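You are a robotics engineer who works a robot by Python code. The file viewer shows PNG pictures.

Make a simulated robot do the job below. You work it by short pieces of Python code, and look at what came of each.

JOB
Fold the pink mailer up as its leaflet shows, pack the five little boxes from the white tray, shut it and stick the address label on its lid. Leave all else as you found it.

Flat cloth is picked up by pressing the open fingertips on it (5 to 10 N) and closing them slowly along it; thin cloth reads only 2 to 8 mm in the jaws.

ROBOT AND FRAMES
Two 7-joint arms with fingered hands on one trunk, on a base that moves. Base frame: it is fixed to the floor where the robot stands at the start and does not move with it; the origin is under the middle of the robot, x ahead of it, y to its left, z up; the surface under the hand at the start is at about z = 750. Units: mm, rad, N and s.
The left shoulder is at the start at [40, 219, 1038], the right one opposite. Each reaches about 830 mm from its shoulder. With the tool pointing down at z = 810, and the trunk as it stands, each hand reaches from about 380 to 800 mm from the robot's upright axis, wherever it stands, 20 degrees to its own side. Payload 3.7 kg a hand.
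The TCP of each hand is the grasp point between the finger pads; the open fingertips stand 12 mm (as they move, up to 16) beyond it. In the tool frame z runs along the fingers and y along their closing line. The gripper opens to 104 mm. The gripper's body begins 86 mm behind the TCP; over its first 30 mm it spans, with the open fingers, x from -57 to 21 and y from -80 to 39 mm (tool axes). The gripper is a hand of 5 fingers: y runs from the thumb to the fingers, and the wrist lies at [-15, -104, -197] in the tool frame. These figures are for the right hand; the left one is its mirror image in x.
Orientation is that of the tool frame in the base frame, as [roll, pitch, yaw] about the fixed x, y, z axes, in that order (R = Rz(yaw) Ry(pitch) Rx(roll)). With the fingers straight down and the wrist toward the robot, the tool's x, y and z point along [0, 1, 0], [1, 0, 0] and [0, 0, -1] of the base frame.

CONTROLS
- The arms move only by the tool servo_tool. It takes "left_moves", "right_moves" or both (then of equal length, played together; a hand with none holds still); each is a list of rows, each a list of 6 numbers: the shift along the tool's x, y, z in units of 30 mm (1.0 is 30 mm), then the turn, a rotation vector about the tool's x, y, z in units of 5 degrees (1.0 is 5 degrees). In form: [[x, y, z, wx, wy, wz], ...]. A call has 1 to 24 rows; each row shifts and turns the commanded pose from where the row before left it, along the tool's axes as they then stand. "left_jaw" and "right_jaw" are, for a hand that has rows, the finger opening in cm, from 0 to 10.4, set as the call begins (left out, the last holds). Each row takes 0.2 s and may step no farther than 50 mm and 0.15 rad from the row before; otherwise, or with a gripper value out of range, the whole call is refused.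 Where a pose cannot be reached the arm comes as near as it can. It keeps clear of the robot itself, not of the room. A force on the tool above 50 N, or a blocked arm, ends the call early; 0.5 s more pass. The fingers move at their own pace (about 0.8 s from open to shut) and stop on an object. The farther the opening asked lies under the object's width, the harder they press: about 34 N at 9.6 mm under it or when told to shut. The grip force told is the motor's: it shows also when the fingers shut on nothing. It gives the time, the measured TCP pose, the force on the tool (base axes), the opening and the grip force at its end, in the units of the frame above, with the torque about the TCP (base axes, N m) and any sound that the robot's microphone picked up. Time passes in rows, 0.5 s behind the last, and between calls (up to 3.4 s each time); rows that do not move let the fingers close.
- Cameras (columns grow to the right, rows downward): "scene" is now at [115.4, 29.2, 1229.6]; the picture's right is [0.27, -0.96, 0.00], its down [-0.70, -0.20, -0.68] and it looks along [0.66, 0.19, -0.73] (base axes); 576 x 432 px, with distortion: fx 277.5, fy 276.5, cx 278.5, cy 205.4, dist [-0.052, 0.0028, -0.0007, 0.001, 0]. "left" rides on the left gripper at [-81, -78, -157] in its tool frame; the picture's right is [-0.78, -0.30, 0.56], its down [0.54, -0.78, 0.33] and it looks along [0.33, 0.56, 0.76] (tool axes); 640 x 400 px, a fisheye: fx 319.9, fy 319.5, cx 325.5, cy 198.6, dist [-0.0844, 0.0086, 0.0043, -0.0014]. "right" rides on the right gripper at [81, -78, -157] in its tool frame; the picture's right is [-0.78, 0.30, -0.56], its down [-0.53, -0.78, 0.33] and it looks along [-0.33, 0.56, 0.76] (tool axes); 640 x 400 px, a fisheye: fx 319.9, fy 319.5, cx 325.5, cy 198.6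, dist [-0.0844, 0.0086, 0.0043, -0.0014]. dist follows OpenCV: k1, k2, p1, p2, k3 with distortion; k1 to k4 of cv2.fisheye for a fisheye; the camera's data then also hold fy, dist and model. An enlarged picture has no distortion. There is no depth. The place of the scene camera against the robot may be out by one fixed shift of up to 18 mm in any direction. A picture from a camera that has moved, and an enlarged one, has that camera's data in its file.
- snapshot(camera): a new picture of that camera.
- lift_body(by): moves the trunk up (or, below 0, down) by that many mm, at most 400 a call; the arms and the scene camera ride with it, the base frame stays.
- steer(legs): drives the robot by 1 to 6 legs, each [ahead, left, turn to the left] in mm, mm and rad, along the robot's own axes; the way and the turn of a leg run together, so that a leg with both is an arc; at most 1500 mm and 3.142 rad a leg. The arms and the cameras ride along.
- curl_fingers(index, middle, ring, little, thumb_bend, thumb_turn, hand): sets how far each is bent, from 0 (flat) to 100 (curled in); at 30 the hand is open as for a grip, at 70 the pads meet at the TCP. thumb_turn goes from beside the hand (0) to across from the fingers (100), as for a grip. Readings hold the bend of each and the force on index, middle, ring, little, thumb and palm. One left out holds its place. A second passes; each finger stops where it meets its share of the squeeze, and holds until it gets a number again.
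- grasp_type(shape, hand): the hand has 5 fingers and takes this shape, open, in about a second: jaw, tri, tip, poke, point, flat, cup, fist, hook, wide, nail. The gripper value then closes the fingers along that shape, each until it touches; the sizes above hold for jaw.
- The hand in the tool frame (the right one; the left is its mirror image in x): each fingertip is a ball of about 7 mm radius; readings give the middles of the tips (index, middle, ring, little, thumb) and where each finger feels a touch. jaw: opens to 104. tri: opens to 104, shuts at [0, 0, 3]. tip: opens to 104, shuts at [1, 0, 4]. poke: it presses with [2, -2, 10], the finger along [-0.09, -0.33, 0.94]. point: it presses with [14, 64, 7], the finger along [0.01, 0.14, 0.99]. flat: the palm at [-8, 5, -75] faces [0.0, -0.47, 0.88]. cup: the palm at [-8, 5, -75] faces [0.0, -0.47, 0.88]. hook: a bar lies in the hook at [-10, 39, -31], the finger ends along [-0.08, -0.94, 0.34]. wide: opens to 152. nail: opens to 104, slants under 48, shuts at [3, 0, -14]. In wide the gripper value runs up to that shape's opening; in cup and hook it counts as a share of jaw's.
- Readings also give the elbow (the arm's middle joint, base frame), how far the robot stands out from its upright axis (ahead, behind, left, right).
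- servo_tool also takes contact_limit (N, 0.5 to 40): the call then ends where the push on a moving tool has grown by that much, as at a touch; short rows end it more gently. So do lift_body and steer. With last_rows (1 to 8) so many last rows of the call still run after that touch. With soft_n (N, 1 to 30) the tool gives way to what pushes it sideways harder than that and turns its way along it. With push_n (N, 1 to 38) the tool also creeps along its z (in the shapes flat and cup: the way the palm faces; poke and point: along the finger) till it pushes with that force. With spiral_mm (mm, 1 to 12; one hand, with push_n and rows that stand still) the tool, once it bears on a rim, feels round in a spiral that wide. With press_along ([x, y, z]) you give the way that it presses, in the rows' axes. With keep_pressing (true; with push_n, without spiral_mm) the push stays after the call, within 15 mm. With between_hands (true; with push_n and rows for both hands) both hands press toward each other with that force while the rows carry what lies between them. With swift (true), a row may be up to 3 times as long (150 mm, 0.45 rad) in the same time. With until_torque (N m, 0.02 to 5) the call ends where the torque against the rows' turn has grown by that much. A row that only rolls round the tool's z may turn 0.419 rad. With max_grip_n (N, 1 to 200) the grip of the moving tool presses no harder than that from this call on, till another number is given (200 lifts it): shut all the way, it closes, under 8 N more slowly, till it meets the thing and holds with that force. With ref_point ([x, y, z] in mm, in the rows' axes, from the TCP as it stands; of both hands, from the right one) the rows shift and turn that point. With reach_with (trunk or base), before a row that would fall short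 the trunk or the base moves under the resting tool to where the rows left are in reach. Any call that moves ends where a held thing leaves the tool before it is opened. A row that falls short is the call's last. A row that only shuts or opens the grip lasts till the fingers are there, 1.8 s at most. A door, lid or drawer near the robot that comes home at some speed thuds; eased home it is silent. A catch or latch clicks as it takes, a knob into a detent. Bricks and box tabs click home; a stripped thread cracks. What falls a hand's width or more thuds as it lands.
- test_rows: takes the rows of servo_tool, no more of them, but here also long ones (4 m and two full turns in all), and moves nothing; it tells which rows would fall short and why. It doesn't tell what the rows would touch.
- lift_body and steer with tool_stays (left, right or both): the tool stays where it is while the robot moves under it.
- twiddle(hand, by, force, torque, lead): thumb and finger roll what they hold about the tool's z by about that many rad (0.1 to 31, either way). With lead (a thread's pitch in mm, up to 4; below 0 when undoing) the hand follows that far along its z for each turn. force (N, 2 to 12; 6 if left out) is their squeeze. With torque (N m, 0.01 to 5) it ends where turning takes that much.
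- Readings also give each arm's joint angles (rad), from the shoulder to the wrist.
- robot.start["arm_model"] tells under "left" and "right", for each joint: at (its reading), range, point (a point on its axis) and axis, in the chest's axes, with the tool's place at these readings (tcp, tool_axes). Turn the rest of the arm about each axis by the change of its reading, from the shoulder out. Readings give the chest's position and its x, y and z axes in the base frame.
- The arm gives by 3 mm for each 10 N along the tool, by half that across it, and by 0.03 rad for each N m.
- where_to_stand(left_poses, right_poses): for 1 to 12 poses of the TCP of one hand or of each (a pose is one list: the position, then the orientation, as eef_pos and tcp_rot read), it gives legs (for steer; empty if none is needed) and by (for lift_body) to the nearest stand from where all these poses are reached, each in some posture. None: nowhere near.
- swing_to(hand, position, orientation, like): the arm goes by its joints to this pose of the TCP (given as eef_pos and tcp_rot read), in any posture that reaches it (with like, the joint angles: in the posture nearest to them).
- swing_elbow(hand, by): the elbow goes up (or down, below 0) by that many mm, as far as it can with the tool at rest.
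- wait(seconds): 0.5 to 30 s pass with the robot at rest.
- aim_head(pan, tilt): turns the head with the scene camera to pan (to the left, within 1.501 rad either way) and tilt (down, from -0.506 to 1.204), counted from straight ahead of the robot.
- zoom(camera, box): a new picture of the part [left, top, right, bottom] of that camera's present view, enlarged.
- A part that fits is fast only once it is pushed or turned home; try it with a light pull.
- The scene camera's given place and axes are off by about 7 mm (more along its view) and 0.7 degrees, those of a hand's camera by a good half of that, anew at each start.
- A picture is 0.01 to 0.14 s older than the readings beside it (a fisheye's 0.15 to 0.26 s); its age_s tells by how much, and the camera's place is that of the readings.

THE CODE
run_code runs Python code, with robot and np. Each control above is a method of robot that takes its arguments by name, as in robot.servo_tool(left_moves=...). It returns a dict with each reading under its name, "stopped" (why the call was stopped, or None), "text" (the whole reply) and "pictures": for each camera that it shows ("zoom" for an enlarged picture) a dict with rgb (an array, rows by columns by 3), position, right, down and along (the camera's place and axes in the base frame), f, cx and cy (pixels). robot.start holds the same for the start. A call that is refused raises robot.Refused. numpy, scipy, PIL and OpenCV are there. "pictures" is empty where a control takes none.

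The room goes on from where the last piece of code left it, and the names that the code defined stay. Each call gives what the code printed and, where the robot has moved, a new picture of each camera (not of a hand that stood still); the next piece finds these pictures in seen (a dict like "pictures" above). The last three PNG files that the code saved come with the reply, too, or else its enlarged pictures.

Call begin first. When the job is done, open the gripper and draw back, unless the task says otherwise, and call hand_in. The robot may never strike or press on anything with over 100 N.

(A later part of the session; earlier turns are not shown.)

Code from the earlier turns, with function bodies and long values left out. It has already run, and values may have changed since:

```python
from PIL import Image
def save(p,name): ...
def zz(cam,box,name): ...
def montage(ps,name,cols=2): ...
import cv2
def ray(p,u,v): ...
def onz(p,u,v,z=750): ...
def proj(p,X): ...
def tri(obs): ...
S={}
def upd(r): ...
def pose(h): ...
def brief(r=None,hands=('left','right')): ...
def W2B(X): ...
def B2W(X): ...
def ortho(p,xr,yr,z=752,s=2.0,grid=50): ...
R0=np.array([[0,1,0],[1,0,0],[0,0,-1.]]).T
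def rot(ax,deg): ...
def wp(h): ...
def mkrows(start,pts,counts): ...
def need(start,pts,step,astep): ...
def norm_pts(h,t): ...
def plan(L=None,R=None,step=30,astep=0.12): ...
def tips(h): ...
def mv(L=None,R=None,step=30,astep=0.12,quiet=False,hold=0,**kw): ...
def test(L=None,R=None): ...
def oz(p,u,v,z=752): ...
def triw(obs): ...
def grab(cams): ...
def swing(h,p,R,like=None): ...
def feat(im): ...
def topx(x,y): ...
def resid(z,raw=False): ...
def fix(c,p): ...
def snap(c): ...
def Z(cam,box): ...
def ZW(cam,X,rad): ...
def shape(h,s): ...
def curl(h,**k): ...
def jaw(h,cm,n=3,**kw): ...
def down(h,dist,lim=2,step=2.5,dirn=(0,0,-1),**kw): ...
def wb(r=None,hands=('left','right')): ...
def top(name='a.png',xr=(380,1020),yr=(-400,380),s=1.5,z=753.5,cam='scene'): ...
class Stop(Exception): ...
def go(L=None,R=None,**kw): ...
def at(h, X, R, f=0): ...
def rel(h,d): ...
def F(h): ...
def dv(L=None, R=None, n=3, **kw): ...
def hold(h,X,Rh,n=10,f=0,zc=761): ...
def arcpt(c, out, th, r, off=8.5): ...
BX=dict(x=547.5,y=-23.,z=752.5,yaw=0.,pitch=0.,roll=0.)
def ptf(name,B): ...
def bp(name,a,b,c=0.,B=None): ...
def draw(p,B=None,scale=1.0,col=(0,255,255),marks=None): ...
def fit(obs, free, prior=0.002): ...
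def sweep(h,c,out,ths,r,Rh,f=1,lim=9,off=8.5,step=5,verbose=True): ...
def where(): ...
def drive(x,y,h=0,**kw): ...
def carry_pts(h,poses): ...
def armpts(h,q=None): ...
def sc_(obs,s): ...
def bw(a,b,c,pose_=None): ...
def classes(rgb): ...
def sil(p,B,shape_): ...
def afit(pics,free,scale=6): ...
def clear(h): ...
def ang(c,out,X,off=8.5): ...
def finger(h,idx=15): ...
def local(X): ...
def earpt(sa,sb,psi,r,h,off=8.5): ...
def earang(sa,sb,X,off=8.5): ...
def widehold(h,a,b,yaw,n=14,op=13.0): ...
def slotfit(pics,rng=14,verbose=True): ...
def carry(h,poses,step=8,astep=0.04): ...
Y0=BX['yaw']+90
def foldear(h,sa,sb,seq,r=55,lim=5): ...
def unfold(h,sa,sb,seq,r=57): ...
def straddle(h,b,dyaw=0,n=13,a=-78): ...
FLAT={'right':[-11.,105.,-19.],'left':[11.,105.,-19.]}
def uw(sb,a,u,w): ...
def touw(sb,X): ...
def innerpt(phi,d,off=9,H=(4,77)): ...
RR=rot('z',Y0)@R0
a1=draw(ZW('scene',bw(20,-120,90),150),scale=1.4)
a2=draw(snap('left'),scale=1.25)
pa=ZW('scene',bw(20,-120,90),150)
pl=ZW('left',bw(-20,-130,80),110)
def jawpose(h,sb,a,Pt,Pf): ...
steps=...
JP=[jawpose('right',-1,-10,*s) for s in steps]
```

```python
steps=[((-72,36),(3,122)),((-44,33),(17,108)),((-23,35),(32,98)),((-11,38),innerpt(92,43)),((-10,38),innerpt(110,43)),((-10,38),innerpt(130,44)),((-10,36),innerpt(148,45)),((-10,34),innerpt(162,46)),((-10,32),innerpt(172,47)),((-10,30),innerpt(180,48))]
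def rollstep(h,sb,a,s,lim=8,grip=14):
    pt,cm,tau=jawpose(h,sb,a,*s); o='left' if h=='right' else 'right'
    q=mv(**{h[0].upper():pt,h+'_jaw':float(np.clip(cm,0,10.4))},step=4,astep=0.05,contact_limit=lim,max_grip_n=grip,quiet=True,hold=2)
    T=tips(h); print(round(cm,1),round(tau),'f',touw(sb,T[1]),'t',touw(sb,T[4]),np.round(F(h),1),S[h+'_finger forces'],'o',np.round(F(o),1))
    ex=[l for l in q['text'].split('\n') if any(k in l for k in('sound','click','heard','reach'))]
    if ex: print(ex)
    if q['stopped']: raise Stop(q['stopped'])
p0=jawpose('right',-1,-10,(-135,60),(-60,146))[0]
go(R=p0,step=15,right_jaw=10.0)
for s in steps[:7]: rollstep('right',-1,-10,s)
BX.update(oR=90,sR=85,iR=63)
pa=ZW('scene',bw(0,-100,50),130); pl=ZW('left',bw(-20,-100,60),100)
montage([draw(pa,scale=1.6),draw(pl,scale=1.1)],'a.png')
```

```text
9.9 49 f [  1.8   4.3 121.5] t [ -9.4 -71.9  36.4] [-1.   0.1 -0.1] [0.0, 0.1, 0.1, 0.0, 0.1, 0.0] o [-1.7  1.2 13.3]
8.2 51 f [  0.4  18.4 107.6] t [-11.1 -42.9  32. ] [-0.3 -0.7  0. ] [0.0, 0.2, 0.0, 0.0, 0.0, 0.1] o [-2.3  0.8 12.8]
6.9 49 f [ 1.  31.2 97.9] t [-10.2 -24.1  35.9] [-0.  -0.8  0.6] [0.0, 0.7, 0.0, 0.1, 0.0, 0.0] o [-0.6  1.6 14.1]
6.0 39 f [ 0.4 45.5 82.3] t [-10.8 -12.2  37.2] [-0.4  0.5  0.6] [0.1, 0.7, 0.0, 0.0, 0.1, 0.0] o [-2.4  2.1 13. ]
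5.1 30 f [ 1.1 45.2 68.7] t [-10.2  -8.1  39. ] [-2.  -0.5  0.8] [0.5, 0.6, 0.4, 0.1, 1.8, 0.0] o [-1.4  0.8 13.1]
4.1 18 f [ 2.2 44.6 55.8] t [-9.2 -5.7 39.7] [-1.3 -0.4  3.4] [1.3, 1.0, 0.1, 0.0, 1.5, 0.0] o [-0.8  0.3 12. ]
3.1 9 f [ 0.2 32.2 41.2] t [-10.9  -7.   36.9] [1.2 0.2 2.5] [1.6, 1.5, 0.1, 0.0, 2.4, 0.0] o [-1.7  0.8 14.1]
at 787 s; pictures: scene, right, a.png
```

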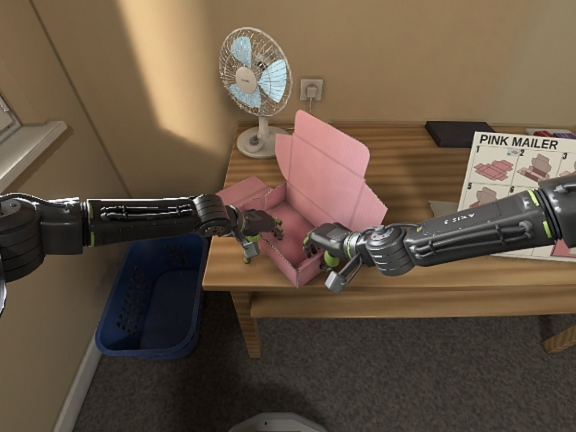

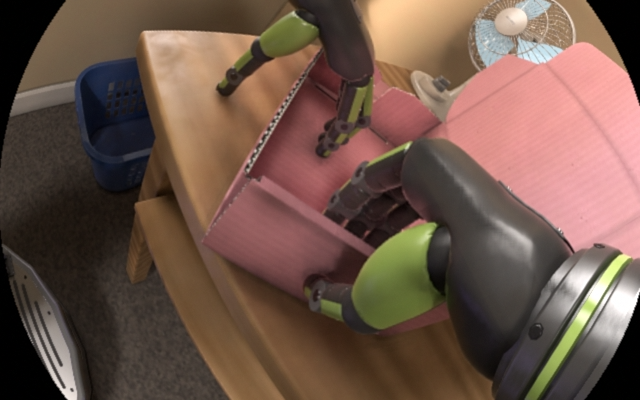

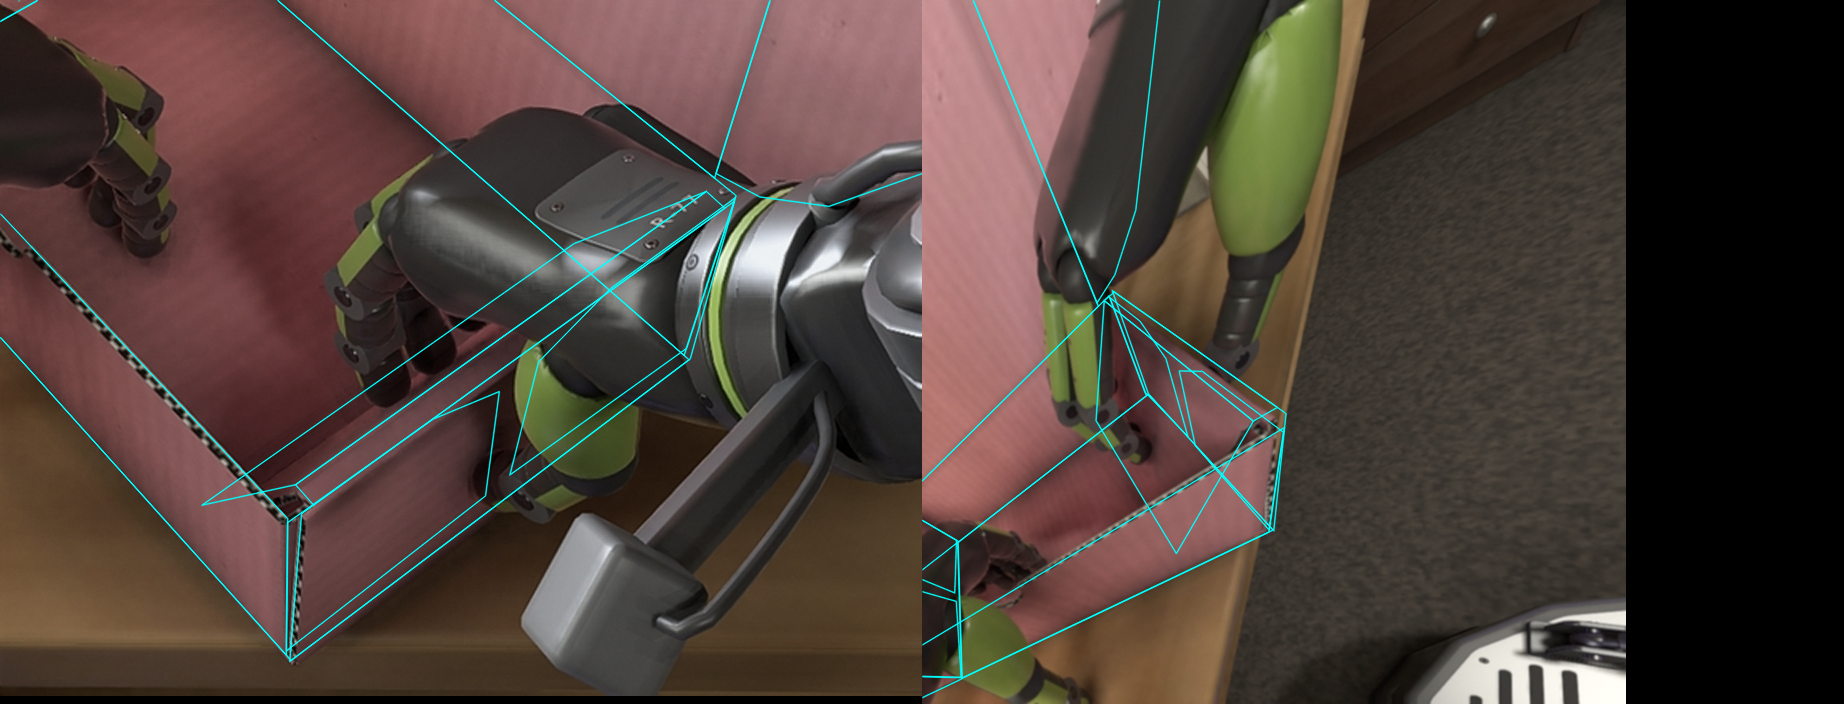

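```python
def rollstep(h,sb,a,s,lim=8,grip=14):
    pt,cm,tau=jawpose(h,sb,a,*s); o='left' if h=='right' else 'right'
    q=mv(**{h[0].upper():pt,h+'_jaw':float(np.clip(cm,0,10.4))},step=4,astep=0.05,contact_limit=lim,max_grip_n=grip,quiet=True,hold=2)
    T=tips(h); print(round(cm,1),round(tau),'f',touw(sb,T[1]),'t',touw(sb,T[4]),np.round(F(h),1),S[h+'_finger forces'],'o',np.round(F(o),1))
    wb(q,())
    if q['stopped']: raise Stop(q['stopped'])
for s in [((-9,34),innerpt(160,46)),((-8.5,32),innerpt(170,47)),((-8,30),innerpt(179,48))]: rollstep('right',-1,-10,s)
BX.update(oR=90,sR=90,iR=90)
pa=ZW('scene',bw(0,-100,50),130); pl=ZW('left',bw(-20,-100,60),100)
montage([cv2.resize(pa['rgb'],None,fx=1.6,fy=1.6),pl],'a.png')
```

```text
2.2 4 f [ 0.6 27.4 38.2] t [-10.4  -5.4  35.9] [-1.9 -0.8  5.7] [5.1, 2.7, 0.1, 0.0, 8.6, 0.0] o [-0.8  0.2 12.2]
STOP: stopped in row 4 (right hand): the force on the tool changed by as much as was asked; the commanded pose now l
R [472.5 -13.4 793.5] z [ 0.02  0.01 -1.  ] y [0.78 0.62 0.02] F [0.5 1.4 1.6] w 20.4 ff [7.1, 5.2, 0.4, 0.1, 9.7, 0.1]
1.5 1 f [ 1.8 25.8 38.7] t [-10.4  -6.3  38.4] [0.5 1.4 1.6] [7.1, 5.2, 0.4, 0.1, 9.7, 0.1] o [-0.5  0.3 13.8]
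STOP: stopped in row 4 (right hand): the force on the tool changed by as much as was asked; the commanded pose now l
Traceback (most recent call last):
  File "code84", line 8, in <module>
    for s in [((-9,34),innerpt(160,46)),((-8.5,32),innerpt(170,47)),((-8,30),innerpt(179,48))]: rollstep('right',-1,-10,s)
                                                                                                ~~~~~~~~^^^^^^^^^^^^^^^^^^
  File "code84", line 7, in rollstep
    if q['stopped']: raise Stop(q['stopped'])
                     ^^^^^^^^^^^^^^^^^^^^^^^^
Stop: stopped in row 4 (right hand): the force on the tool changed by as much as was asked; the commanded pose now lies on the row's line, as far along as the tool got
at 790 s; pictures: scene, right
```

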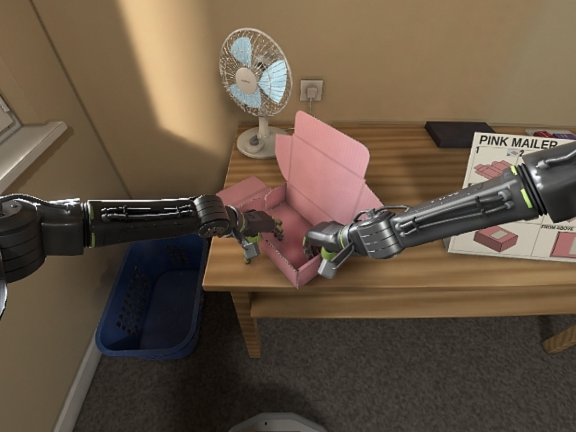

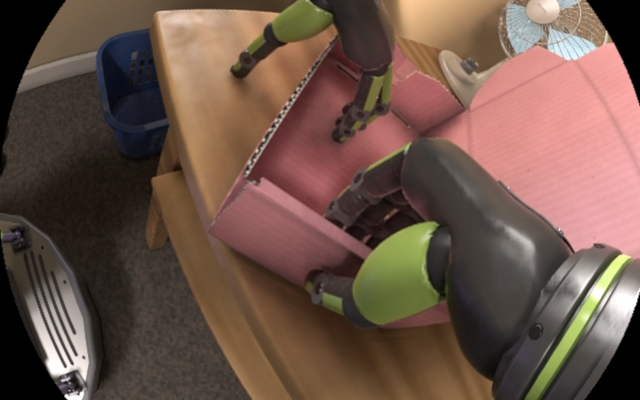

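```python
BX.update(oR=90,sR=85,iR=78)
pl=ZW('left',uw(-1,30,20,5),55); pr=ZW('right',uw(-1,-70,5,50),60); pa=ZW('scene',uw(-1,0,0,60),110)
montage([pl,pr,pa],'a.png',cols=3); print(S['right_fingertips'],S['right_touch'],S['right_finger_force'])
```

```text
[[5.9, 17.5, 3.6], [-11.4, 17.3, 2.6], [-26.9, 16.4, 0.0], [-42.0, 15.2, -12.2], [1.0, -14.7, 2.3]] [[4.7, 13.2, 4.9], [-10.8, 12.2, 5.7], [-27.1, 11.3, 2.5], None, [0.1, -9.9, 1.6]] 14.0
at 790 s; pictures: a.png
```

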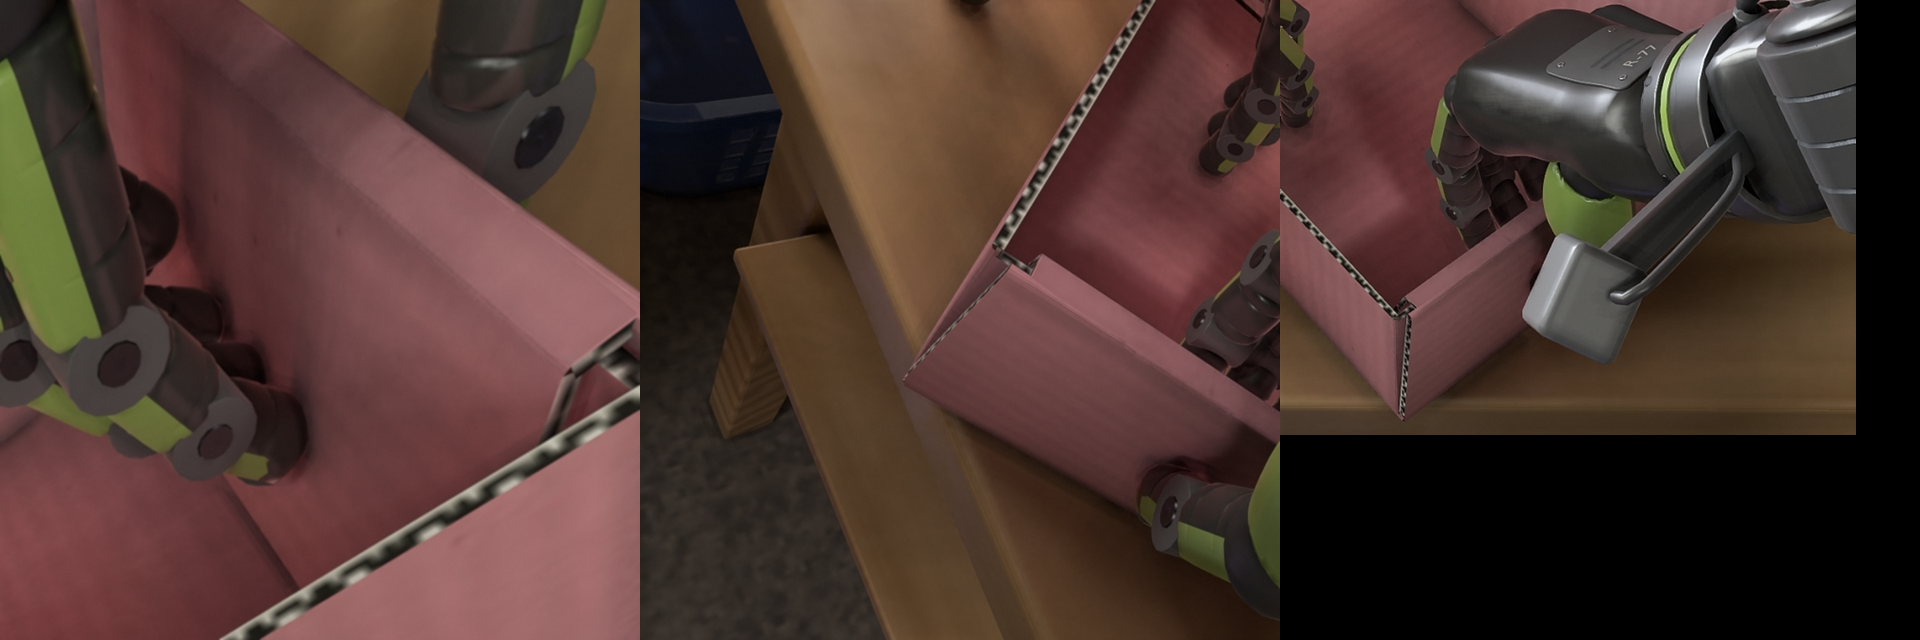

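```python
def jset(h,sb,a,u,w,cm,grip=30,tau=0,step=3,lim=25):
    Rh=rot('z',BX['yaw']-90*sb)@rot('y',-tau)@R0; o='left' if h=='right' else 'right'
    q=mv(**{h[0].upper():at(h,uw(sb,a,u,w),Rh,[0,0,3.]),h+'_jaw':cm},step=step,astep=0.05,contact_limit=lim,max_grip_n=grip,quiet=True,hold=3)
    T=tips(h); print(cm,'w',S[h+'_width'],'g',S[h+'_finger_force'],'f',touw(sb,T[1]),'t',touw(sb,T[4]),np.round(F(h),1),S[h+'_finger forces'],'o',np.round(F(o),1)); wb(q,())
    if q['stopped']: raise Stop(q['stopped'])
    return q
jset('right',-1,-10,13,36,3.0)
jset('right',-1,-10,14.5,22,3.0)
jset('right',-1,-10,12,22,2.3)
jset('right',-1,-10,10,22,1.7)
q=jset('right',-1,-10,7.5,22,1.1)
pl=ZW('left',uw(-1,10,15,25),70); pr=ZW('right',uw(-1,-70,5,50),60); pa=ZW('scene',uw(-1,0,0,60),110)
montage([pl,pr,pa],'a.png',cols=3)
```

```text
3.0 w 30.7 g 0.0 f [ 0.4 36.  34.1] t [-10.6  -7.8  34.8] [ 0.2 -0.   1.1] [0.4, 0.7, 0.1, 0.0, 1.0, 0.0] o [-1.2  0.4 12.8]
3.0 w 28.9 g 1.1 f [ 0.7 36.3 21.9] t [-9.8 -7.9 22.9] [-0.5 -1.6  0.8] [0.4, 0.3, 0.5, 0.0, 1.1, 0.0] o [-1.2  0.9 12.9]
2.3 w 25.4 g 7.3 f [ 1.6 31.2 22.9] t [-10.8  -7.4  22.7] [-1.8  0.8  0.3] [2.0, 1.2, 0.5, 0.0, 4.7, 0.0] o [-1.8  0.9 14.2]
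1.7 w 19.6 g 11.9 f [ 1.4 27.3 21.1] t [-10.7  -5.6  23.2] [ 0.1 -1.1  1.6] [6.3, 3.4, 2.2, 0.0, 12.2, 0.0] o [-1.1  1.7 13.1]
1.1 w 13.7 g 13.3 f [ 1.5 17.6 21. ] t [-10.5  -2.6  23. ] [-2.  -2.   0.4] [6.1, 3.3, 0.7, 0.7, 13.8, 0.0] o [ 0.9  1.7 12.6]
at 797 s; pictures: scene, right, a.png
```

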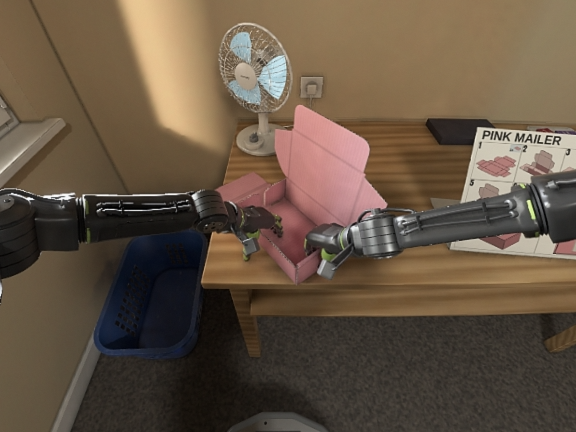

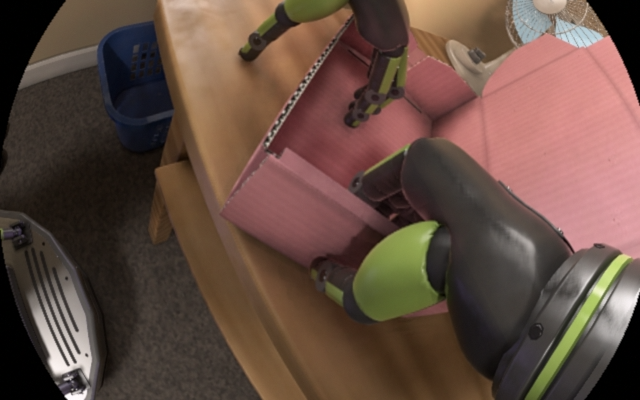

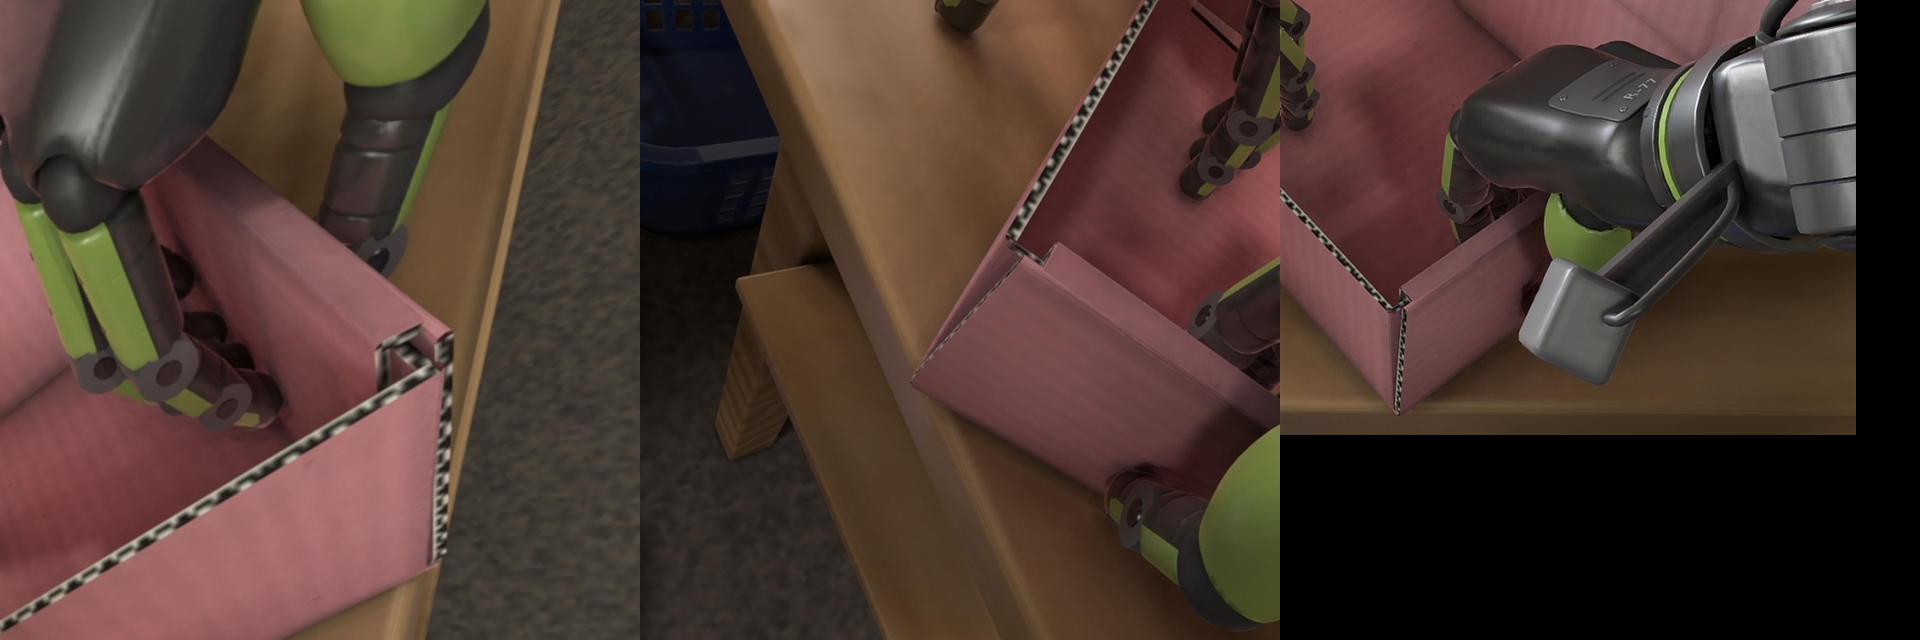

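```python
q=jset('right',-1,-10,6,22,0.6)
q=jset('right',-1,-10,5,22,0.2)
print(q['text'][-700:])
pl=ZW('left',uw(-1,10,15,25),70); pr=ZW('right',uw(-1,-70,5,50),60); pa=ZW('scene',uw(-1,0,0,60),110)
montage([pl,pr,pa],'a.png',cols=3)
```

```text
0.6 w 9.9 g 15.5 f [ 0.6 17.1 22.4] t [-10.7  -3.7  23.9] [-1.3 -2.9  0.1] [5.7, 3.3, 0.3, 0.7, 13.2, 0.0] o [ 0.7  1.  14. ]
0.2 w 7.3 g 29.8 f [ 1.6 15.9 21.9] t [-10.7  -1.9  24.1] [-1.6 -0.5  0.1] [12.7, 7.7, 1.9, 1.9, 25.6, 0.0] o [ 1.8 -0.2 13.1]
5.6, 0.0]
right_fingertips: [[6.8, 10.0, 2.2], [-11.8, 10.2, 3.8], [-26.5, 11.5, -0.7], [-43.6, 10.2, -12.3], [0.6, -7.6, 1.6]]
right_touch: [[6.7, 5.6, 3.8], [-12.4, 5.9, 3.7], [-26.7, 6.0, -1.5], [-42.5, 6.5, -12.0], [0.6, -4.6, 1.8]]
right_joint angles: [1.613, 0.639, -2.218, 1.833, 0.693, -0.51, 1.143]
right_elbow: [240.7, 417.5, 1147.1]
right joints allow a turn about the tool's z of: [2.618, -0.349]
trunk travel left (down, up): [-382.0, 90.0]
robot x, y, heading: [-114.4, 766.2, 0.146]
stands out: [621.0, 355.0, 414.0, 473.0]
chest position: [-114.5, 765.6, 1145.9]
chest axes: [[0.9895, 0.1446, -0.0015], [-0.1446, 0.9895, 0.0004], [0.0015, -0.0002, 1.0]]
head pan, tilt: [0.002, 0.799]
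at 800 s; pictures: scene, right, a.png
```

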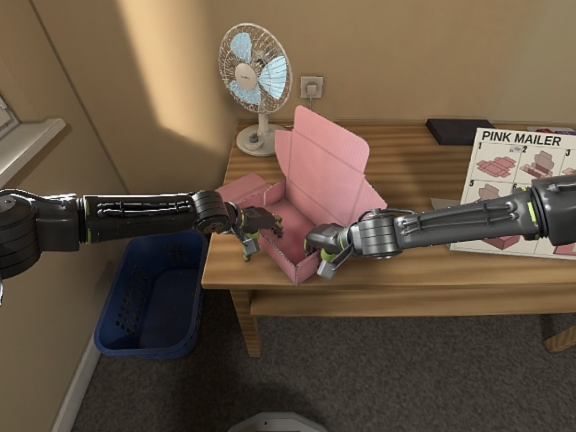

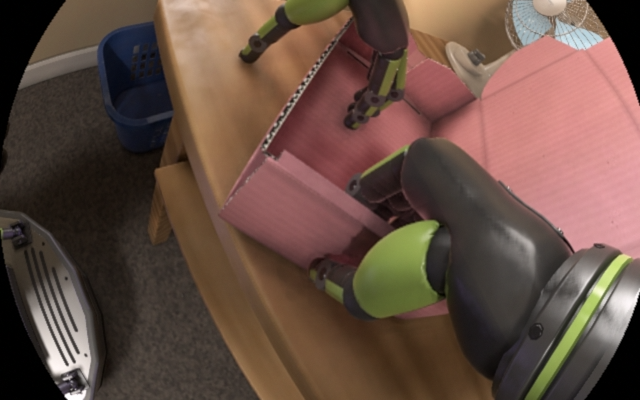

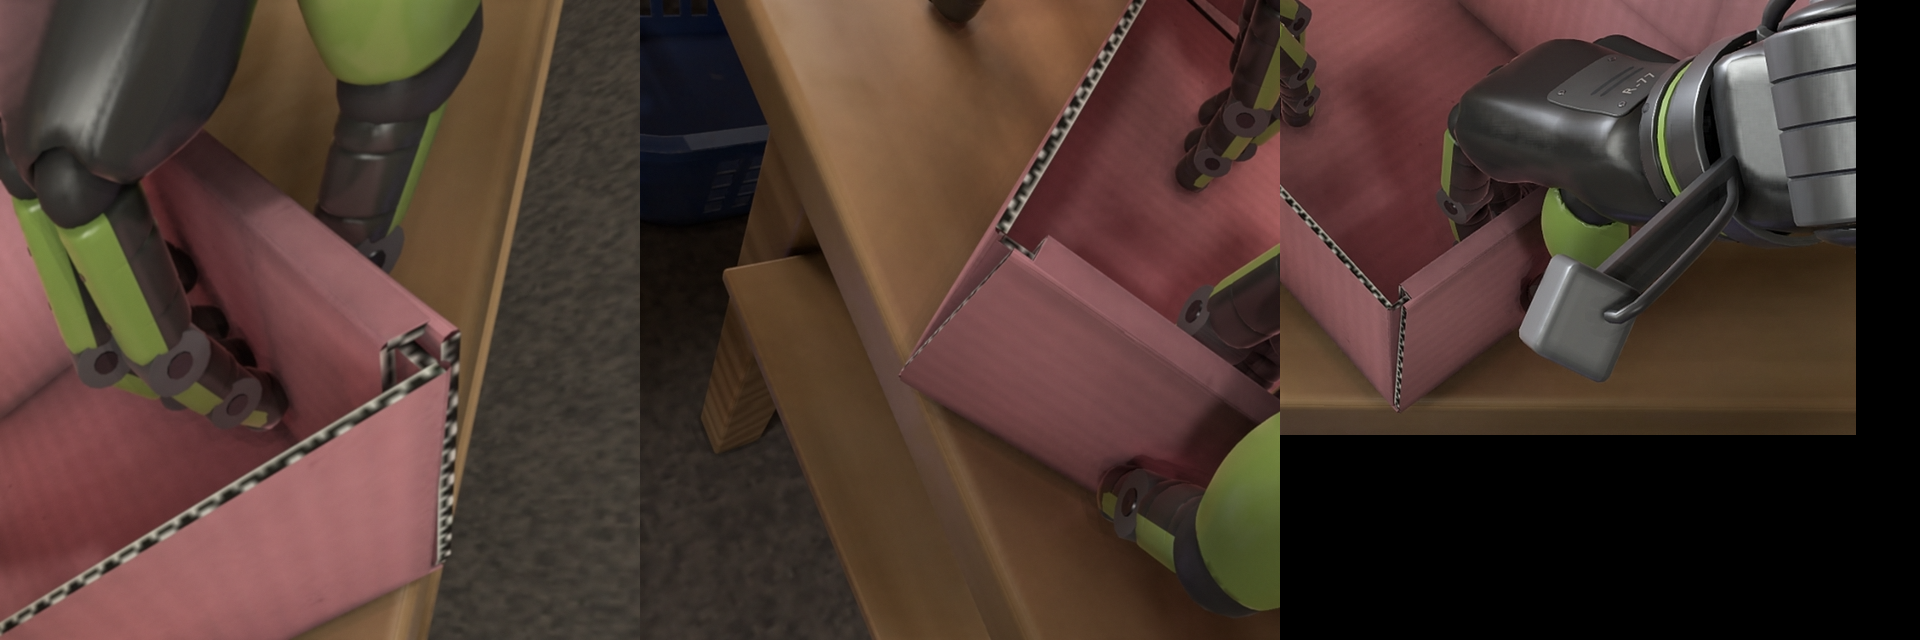

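```python
print([k for k in S if not k.startswith(('left','right'))])
q=jset('right',-1,-10,5.5,22,0.8)
q=jset('right',-1,-10,7,22,1.3)
q=jset('right',-1,-10,9,22,2.0)
pl=ZW('left',uw(-1,10,15,25),70); pr=ZW('right',uw(-1,-70,5,50),60); pa=ZW('scene',uw(-1,0,0,60),110)
montage([pl,pr,pa],'a.png',cols=3)
```

```text
['stopped', 'time', 'trunk travel left (down, up)', 'robot x, y, heading', 'stands out', 'chest position', 'chest axes', 'head pan, tilt', 'stopped in row 15 (right hand)', 'stopped in row 13 (right hand)', 'stopped in row 10 (right hand)', 'stopped in row 3 (right hand)', 'stopped in row 12 (right hand)', 'stopped in row 14 (right hand)', 'stopped in row 9 (left hand)', 'stopped in row 9 (right hand)', 'stopped in row 6 (left hand)', 'stopped in row 5 (right hand)', 'stopped in row 8 (left hand)', 'stopped in row 8 (right hand)', 'stopped in row 7 (right hand)', 'stopped in row 3 (left hand)', 'stopped in row 4 (right hand)']
0.8 w 8.9 g 5.9 f [ 0.7 18.5 21.5] t [-10.5  -3.   22.9] [0.3 0.7 1.5] [2.4, 0.7, 3.0, 0.7, 6.4, 0.0] o [ 2.3 -0.  12.8]
  > heard: click, click
1.3 w 12.5 g 0.1 f [ 2.9 20.7 21.2] t [-7.8 -4.9 21.7] [-0.3  0.5  0. ] [0.1, 0.2, 0.1, 0.0, 0.0, 0.1] o [ 2.2 -0.1 12.7]
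2.0 w 21.5 g 0.0 f [-1.  24.4 22.4] t [-11.9  -9.   22.8] [-0.3  0.  -0.2] [0.0, 0.0, 0.0, 0.0, 0.1, 0.0] o [ 2.6 -0.4 12.8]
at 803 s; pictures: scene, right, a.png
```

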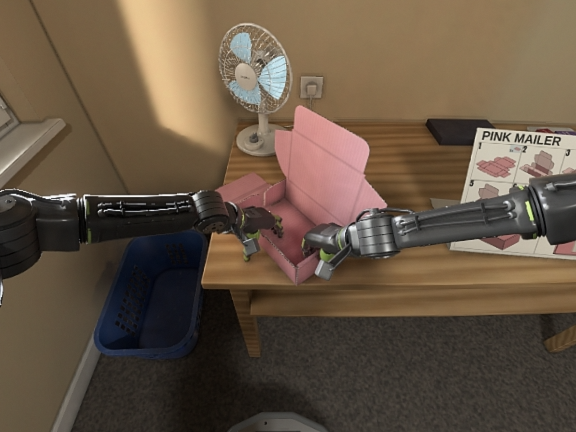

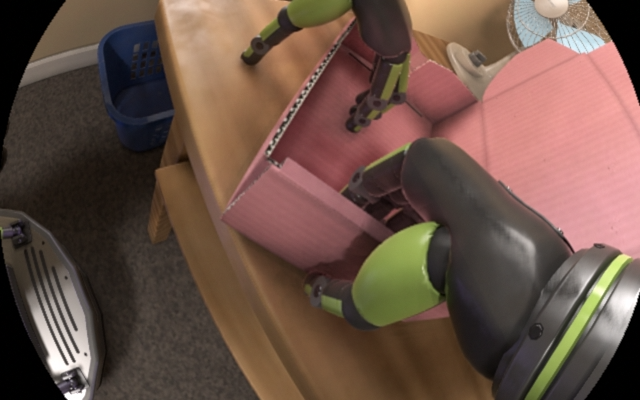

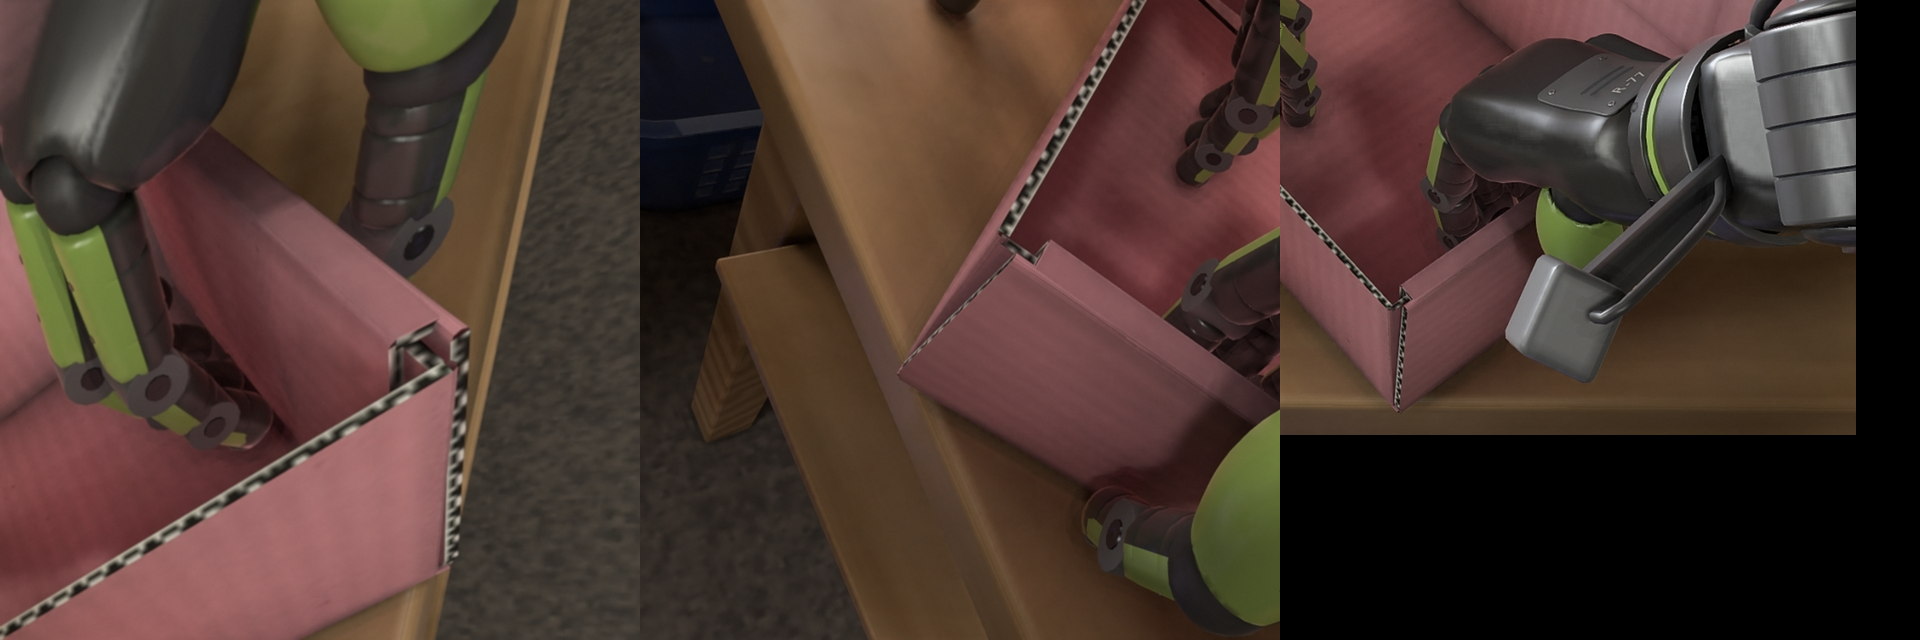

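```python
BX.update(oR=90,sR=90,iR=90,F=89,B=88)
jaw('right',3.5,n=3); go(R=rel('right',[0,0,85]),step=12)
go(R=[(wp('right')[0]+[-70,-70,0],rot('z',40)@R0),((400,-300,870),rot('z',40)@R0)],step=25); print(clear('right'))
go(L=rel('left',[0,0,125]),step=20)
shape('left','tri'); upd(robot.wait(seconds=1.5)); jaw('left',4.0,n=5)
go(L=(bw(-150,60,140),wp('left')[1]),step=20)
pa=ZW('scene',bw(0,0,80),320); afit([pa],['x','y','yaw','B'])
Image.fromarray(draw(ZW('scene',bw(0,0,50),190),scale=2)).save('a.png')
```

```text
{'leaf': 120, 'fan': 555, 'sill': 914, 'elbow': [50.0, -456.0, 1134.0]}
{'x': 570.1, 'y': 49.7, 'yaw': -52.1, 'B': 86.8} cost 1526
at 818 s; pictures: scene, right, left, a.png
```

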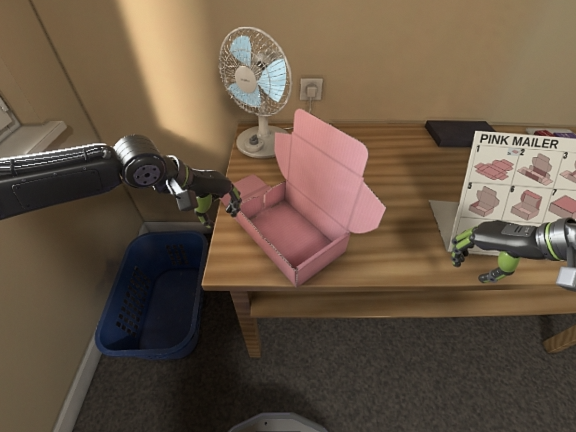

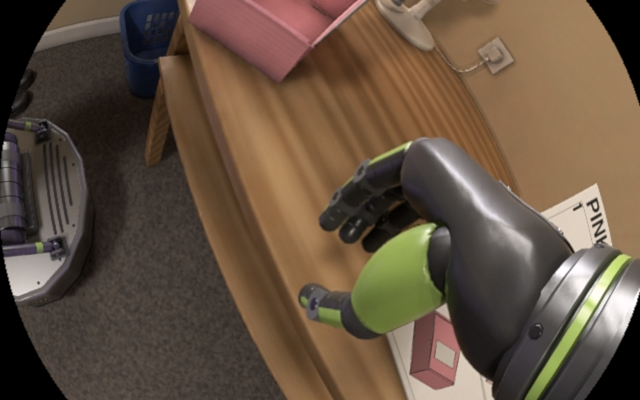

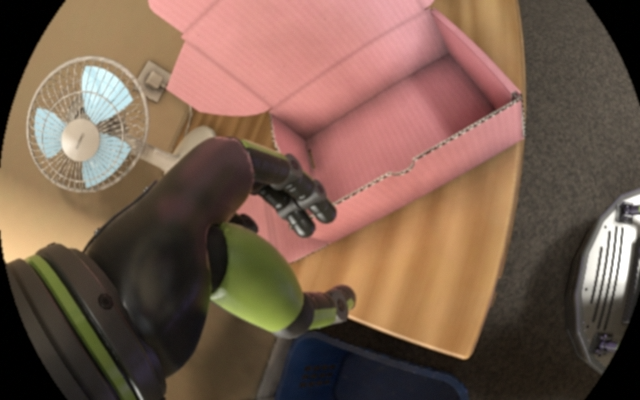

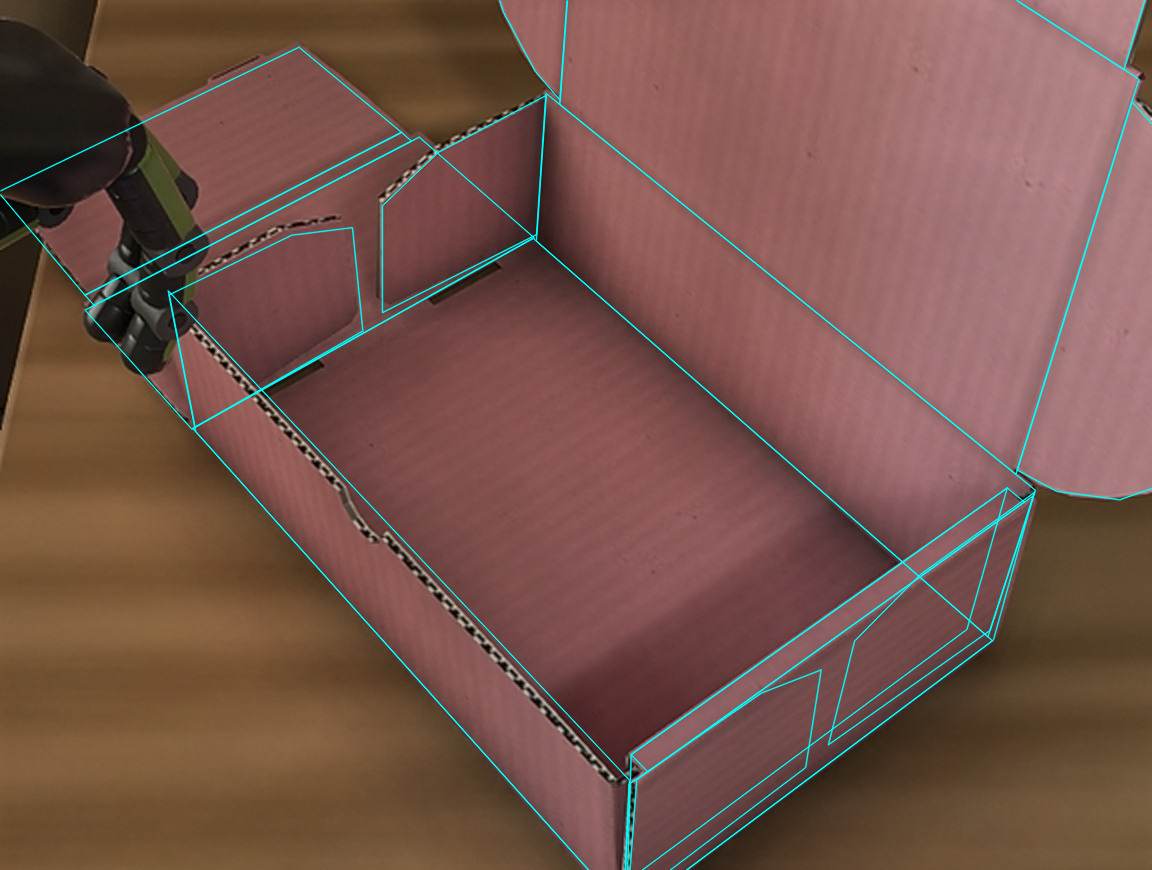

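```python
BX.update(F=86.5,FL=86,x=569.5)
RL=rot('z',BX['yaw'])@R0
Pg=bw(-80,-10,46)
go(L=(Pg+[0,0,90],RL),step=20); go(L=(Pg,RL),step=12)
path=[(572,52,-30),(574,56,-10),(574,60,10),(572,64,30),(570,66,52)]
r=test(L=carry_pts('left',path))
r=jaw('left',0,n=6,max_grip_n=12); wb(r,('left',))
dv(L=[0,0,1.5])
carry('left',path)
pa=ZW('scene',bw(0,0,80),340); afit([pa],['x','y','yaw'])
save({'rgb':draw(pa,scale=1.5)},'a.png')
```

```text
every row is in reach
left fingertips at the last pose, as now bent (base frame): [[443.0, 772.0, 795.0], [428.0, 781.0, 796.0], [397.0, 760.0, 855.0], [386.0, 765.0, 861.0], [408.0, 729.0, 796.0]]
L [516.  110.9 799.4] z [ 0.  0. -1.] y [ 0.61 -0.79  0.  ] F [-0.1 -0.7 -0.6] w 0.0 ff [6.5, 4.2, 0.0, 0.0, 10.3, 0.0]
L [513.4 108.6 800. ] z [ 0. -0. -1.] y [ 0.61 -0.79  0.  ] F [ 0.4 -0.5 -0.2] w 0.0 ff [6.5, 4.2, 0.1, 0.0, 10.3, 0.0]
(572, 52, -30) [ 0.2 -0.5 -0.4] {'leaf': 419, 'fan': 316, 'sill': 361, 'elbow': [317.0, 413.0, 1079.0]}
(574, 56, -10) [-0.4 -0.5 -0.1] {'leaf': 376, 'fan': 330, 'sill': 404, 'elbow': [325.0, 370.0, 1061.0]}
(574, 60, 10) [-0.8  0.4  1.3] {'leaf': 316, 'fan': 334, 'sill': 459, 'elbow': [329.0, 316.0, 1048.0]}
(572, 64, 30) [ 0.1 -0.4 -0.3] {'leaf': 268, 'fan': 333, 'sill': 476, 'elbow': [323.0, 254.0, 1039.0]}
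(570, 66, 52) [ 0.2  0.3 -0.2] {'leaf': 237, 'fan': 323, 'sill': 476, 'elbow': [302.0, 171.0, 1050.0]}
{'x': 573.9, 'y': 65.2, 'yaw': 46.0} cost 574
at 838 s; pictures: scene, left, a.png
```

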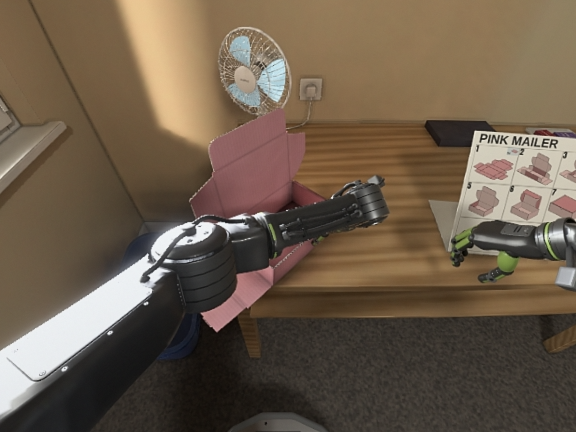

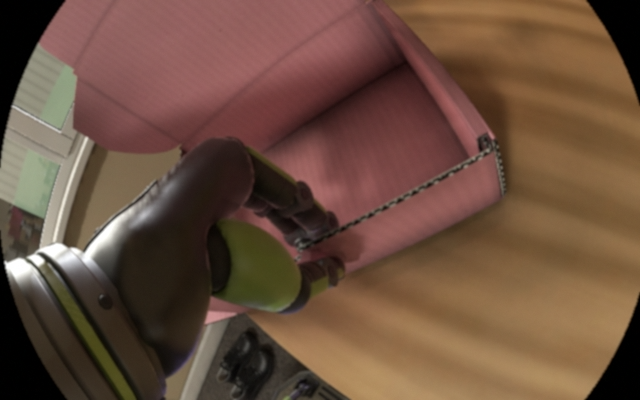

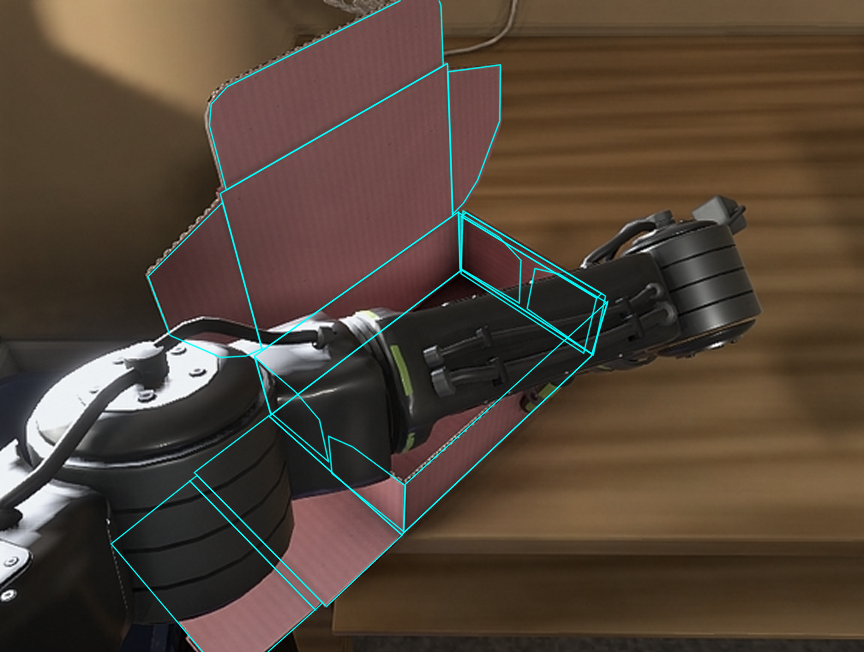

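```python
dv(L=[0,0,-1.5]); jaw('left',4.0,n=4)
go(L=rel('left',[0,0,85]),step=15)
go(L=[((400,50,885),rot('z',20)@R0),((360,170,865),rot('z',-3)@R0),((352,280,850),rot('z',-20)@R0),((360,400,860),rot('z',-44)@R0)],step=25); print(clear('left'))
shape('left','flat'); jaw('right',9.0,n=4)
go(R=((440,-200,900),rot('z',40)@R0),step=25)
drive(-10,35); print(clear('right'))
upd(robot.aim_head(pan=0,tilt=0.8))
pa=ZW('scene',bw(0,0,80),320); afit([pa],['x','y','yaw','B'])
Image.fromarray(draw(ZW('scene',bw(0,0,50),190),scale=2)).save('a.png')
```

```text
L [527.7  -2.6 800.1] z [-0.  0. -1.] y [ 0.62  0.79 -0.  ] F [0.6 0.3 0.3] w 0.0 ff [4.1, 6.5, 0.0, 0.1, 10.7, 0.0]
{'leaf': 753, 'fan': 491, 'sill': 157, 'elbow': [52.0, 617.0, 1152.0]}
robot [-11.64   33.689   0.009] [522.0, 348.0, 600.0, 593.0]
{'leaf': 126, 'fan': 491, 'sill': 961, 'elbow': [129.0, -488.0, 1169.0]}
{'x': 572.6, 'y': 64.9, 'yaw': 45.7, 'B': 86.8} cost 448
at 855 s; pictures: scene, right, left, a.png
```

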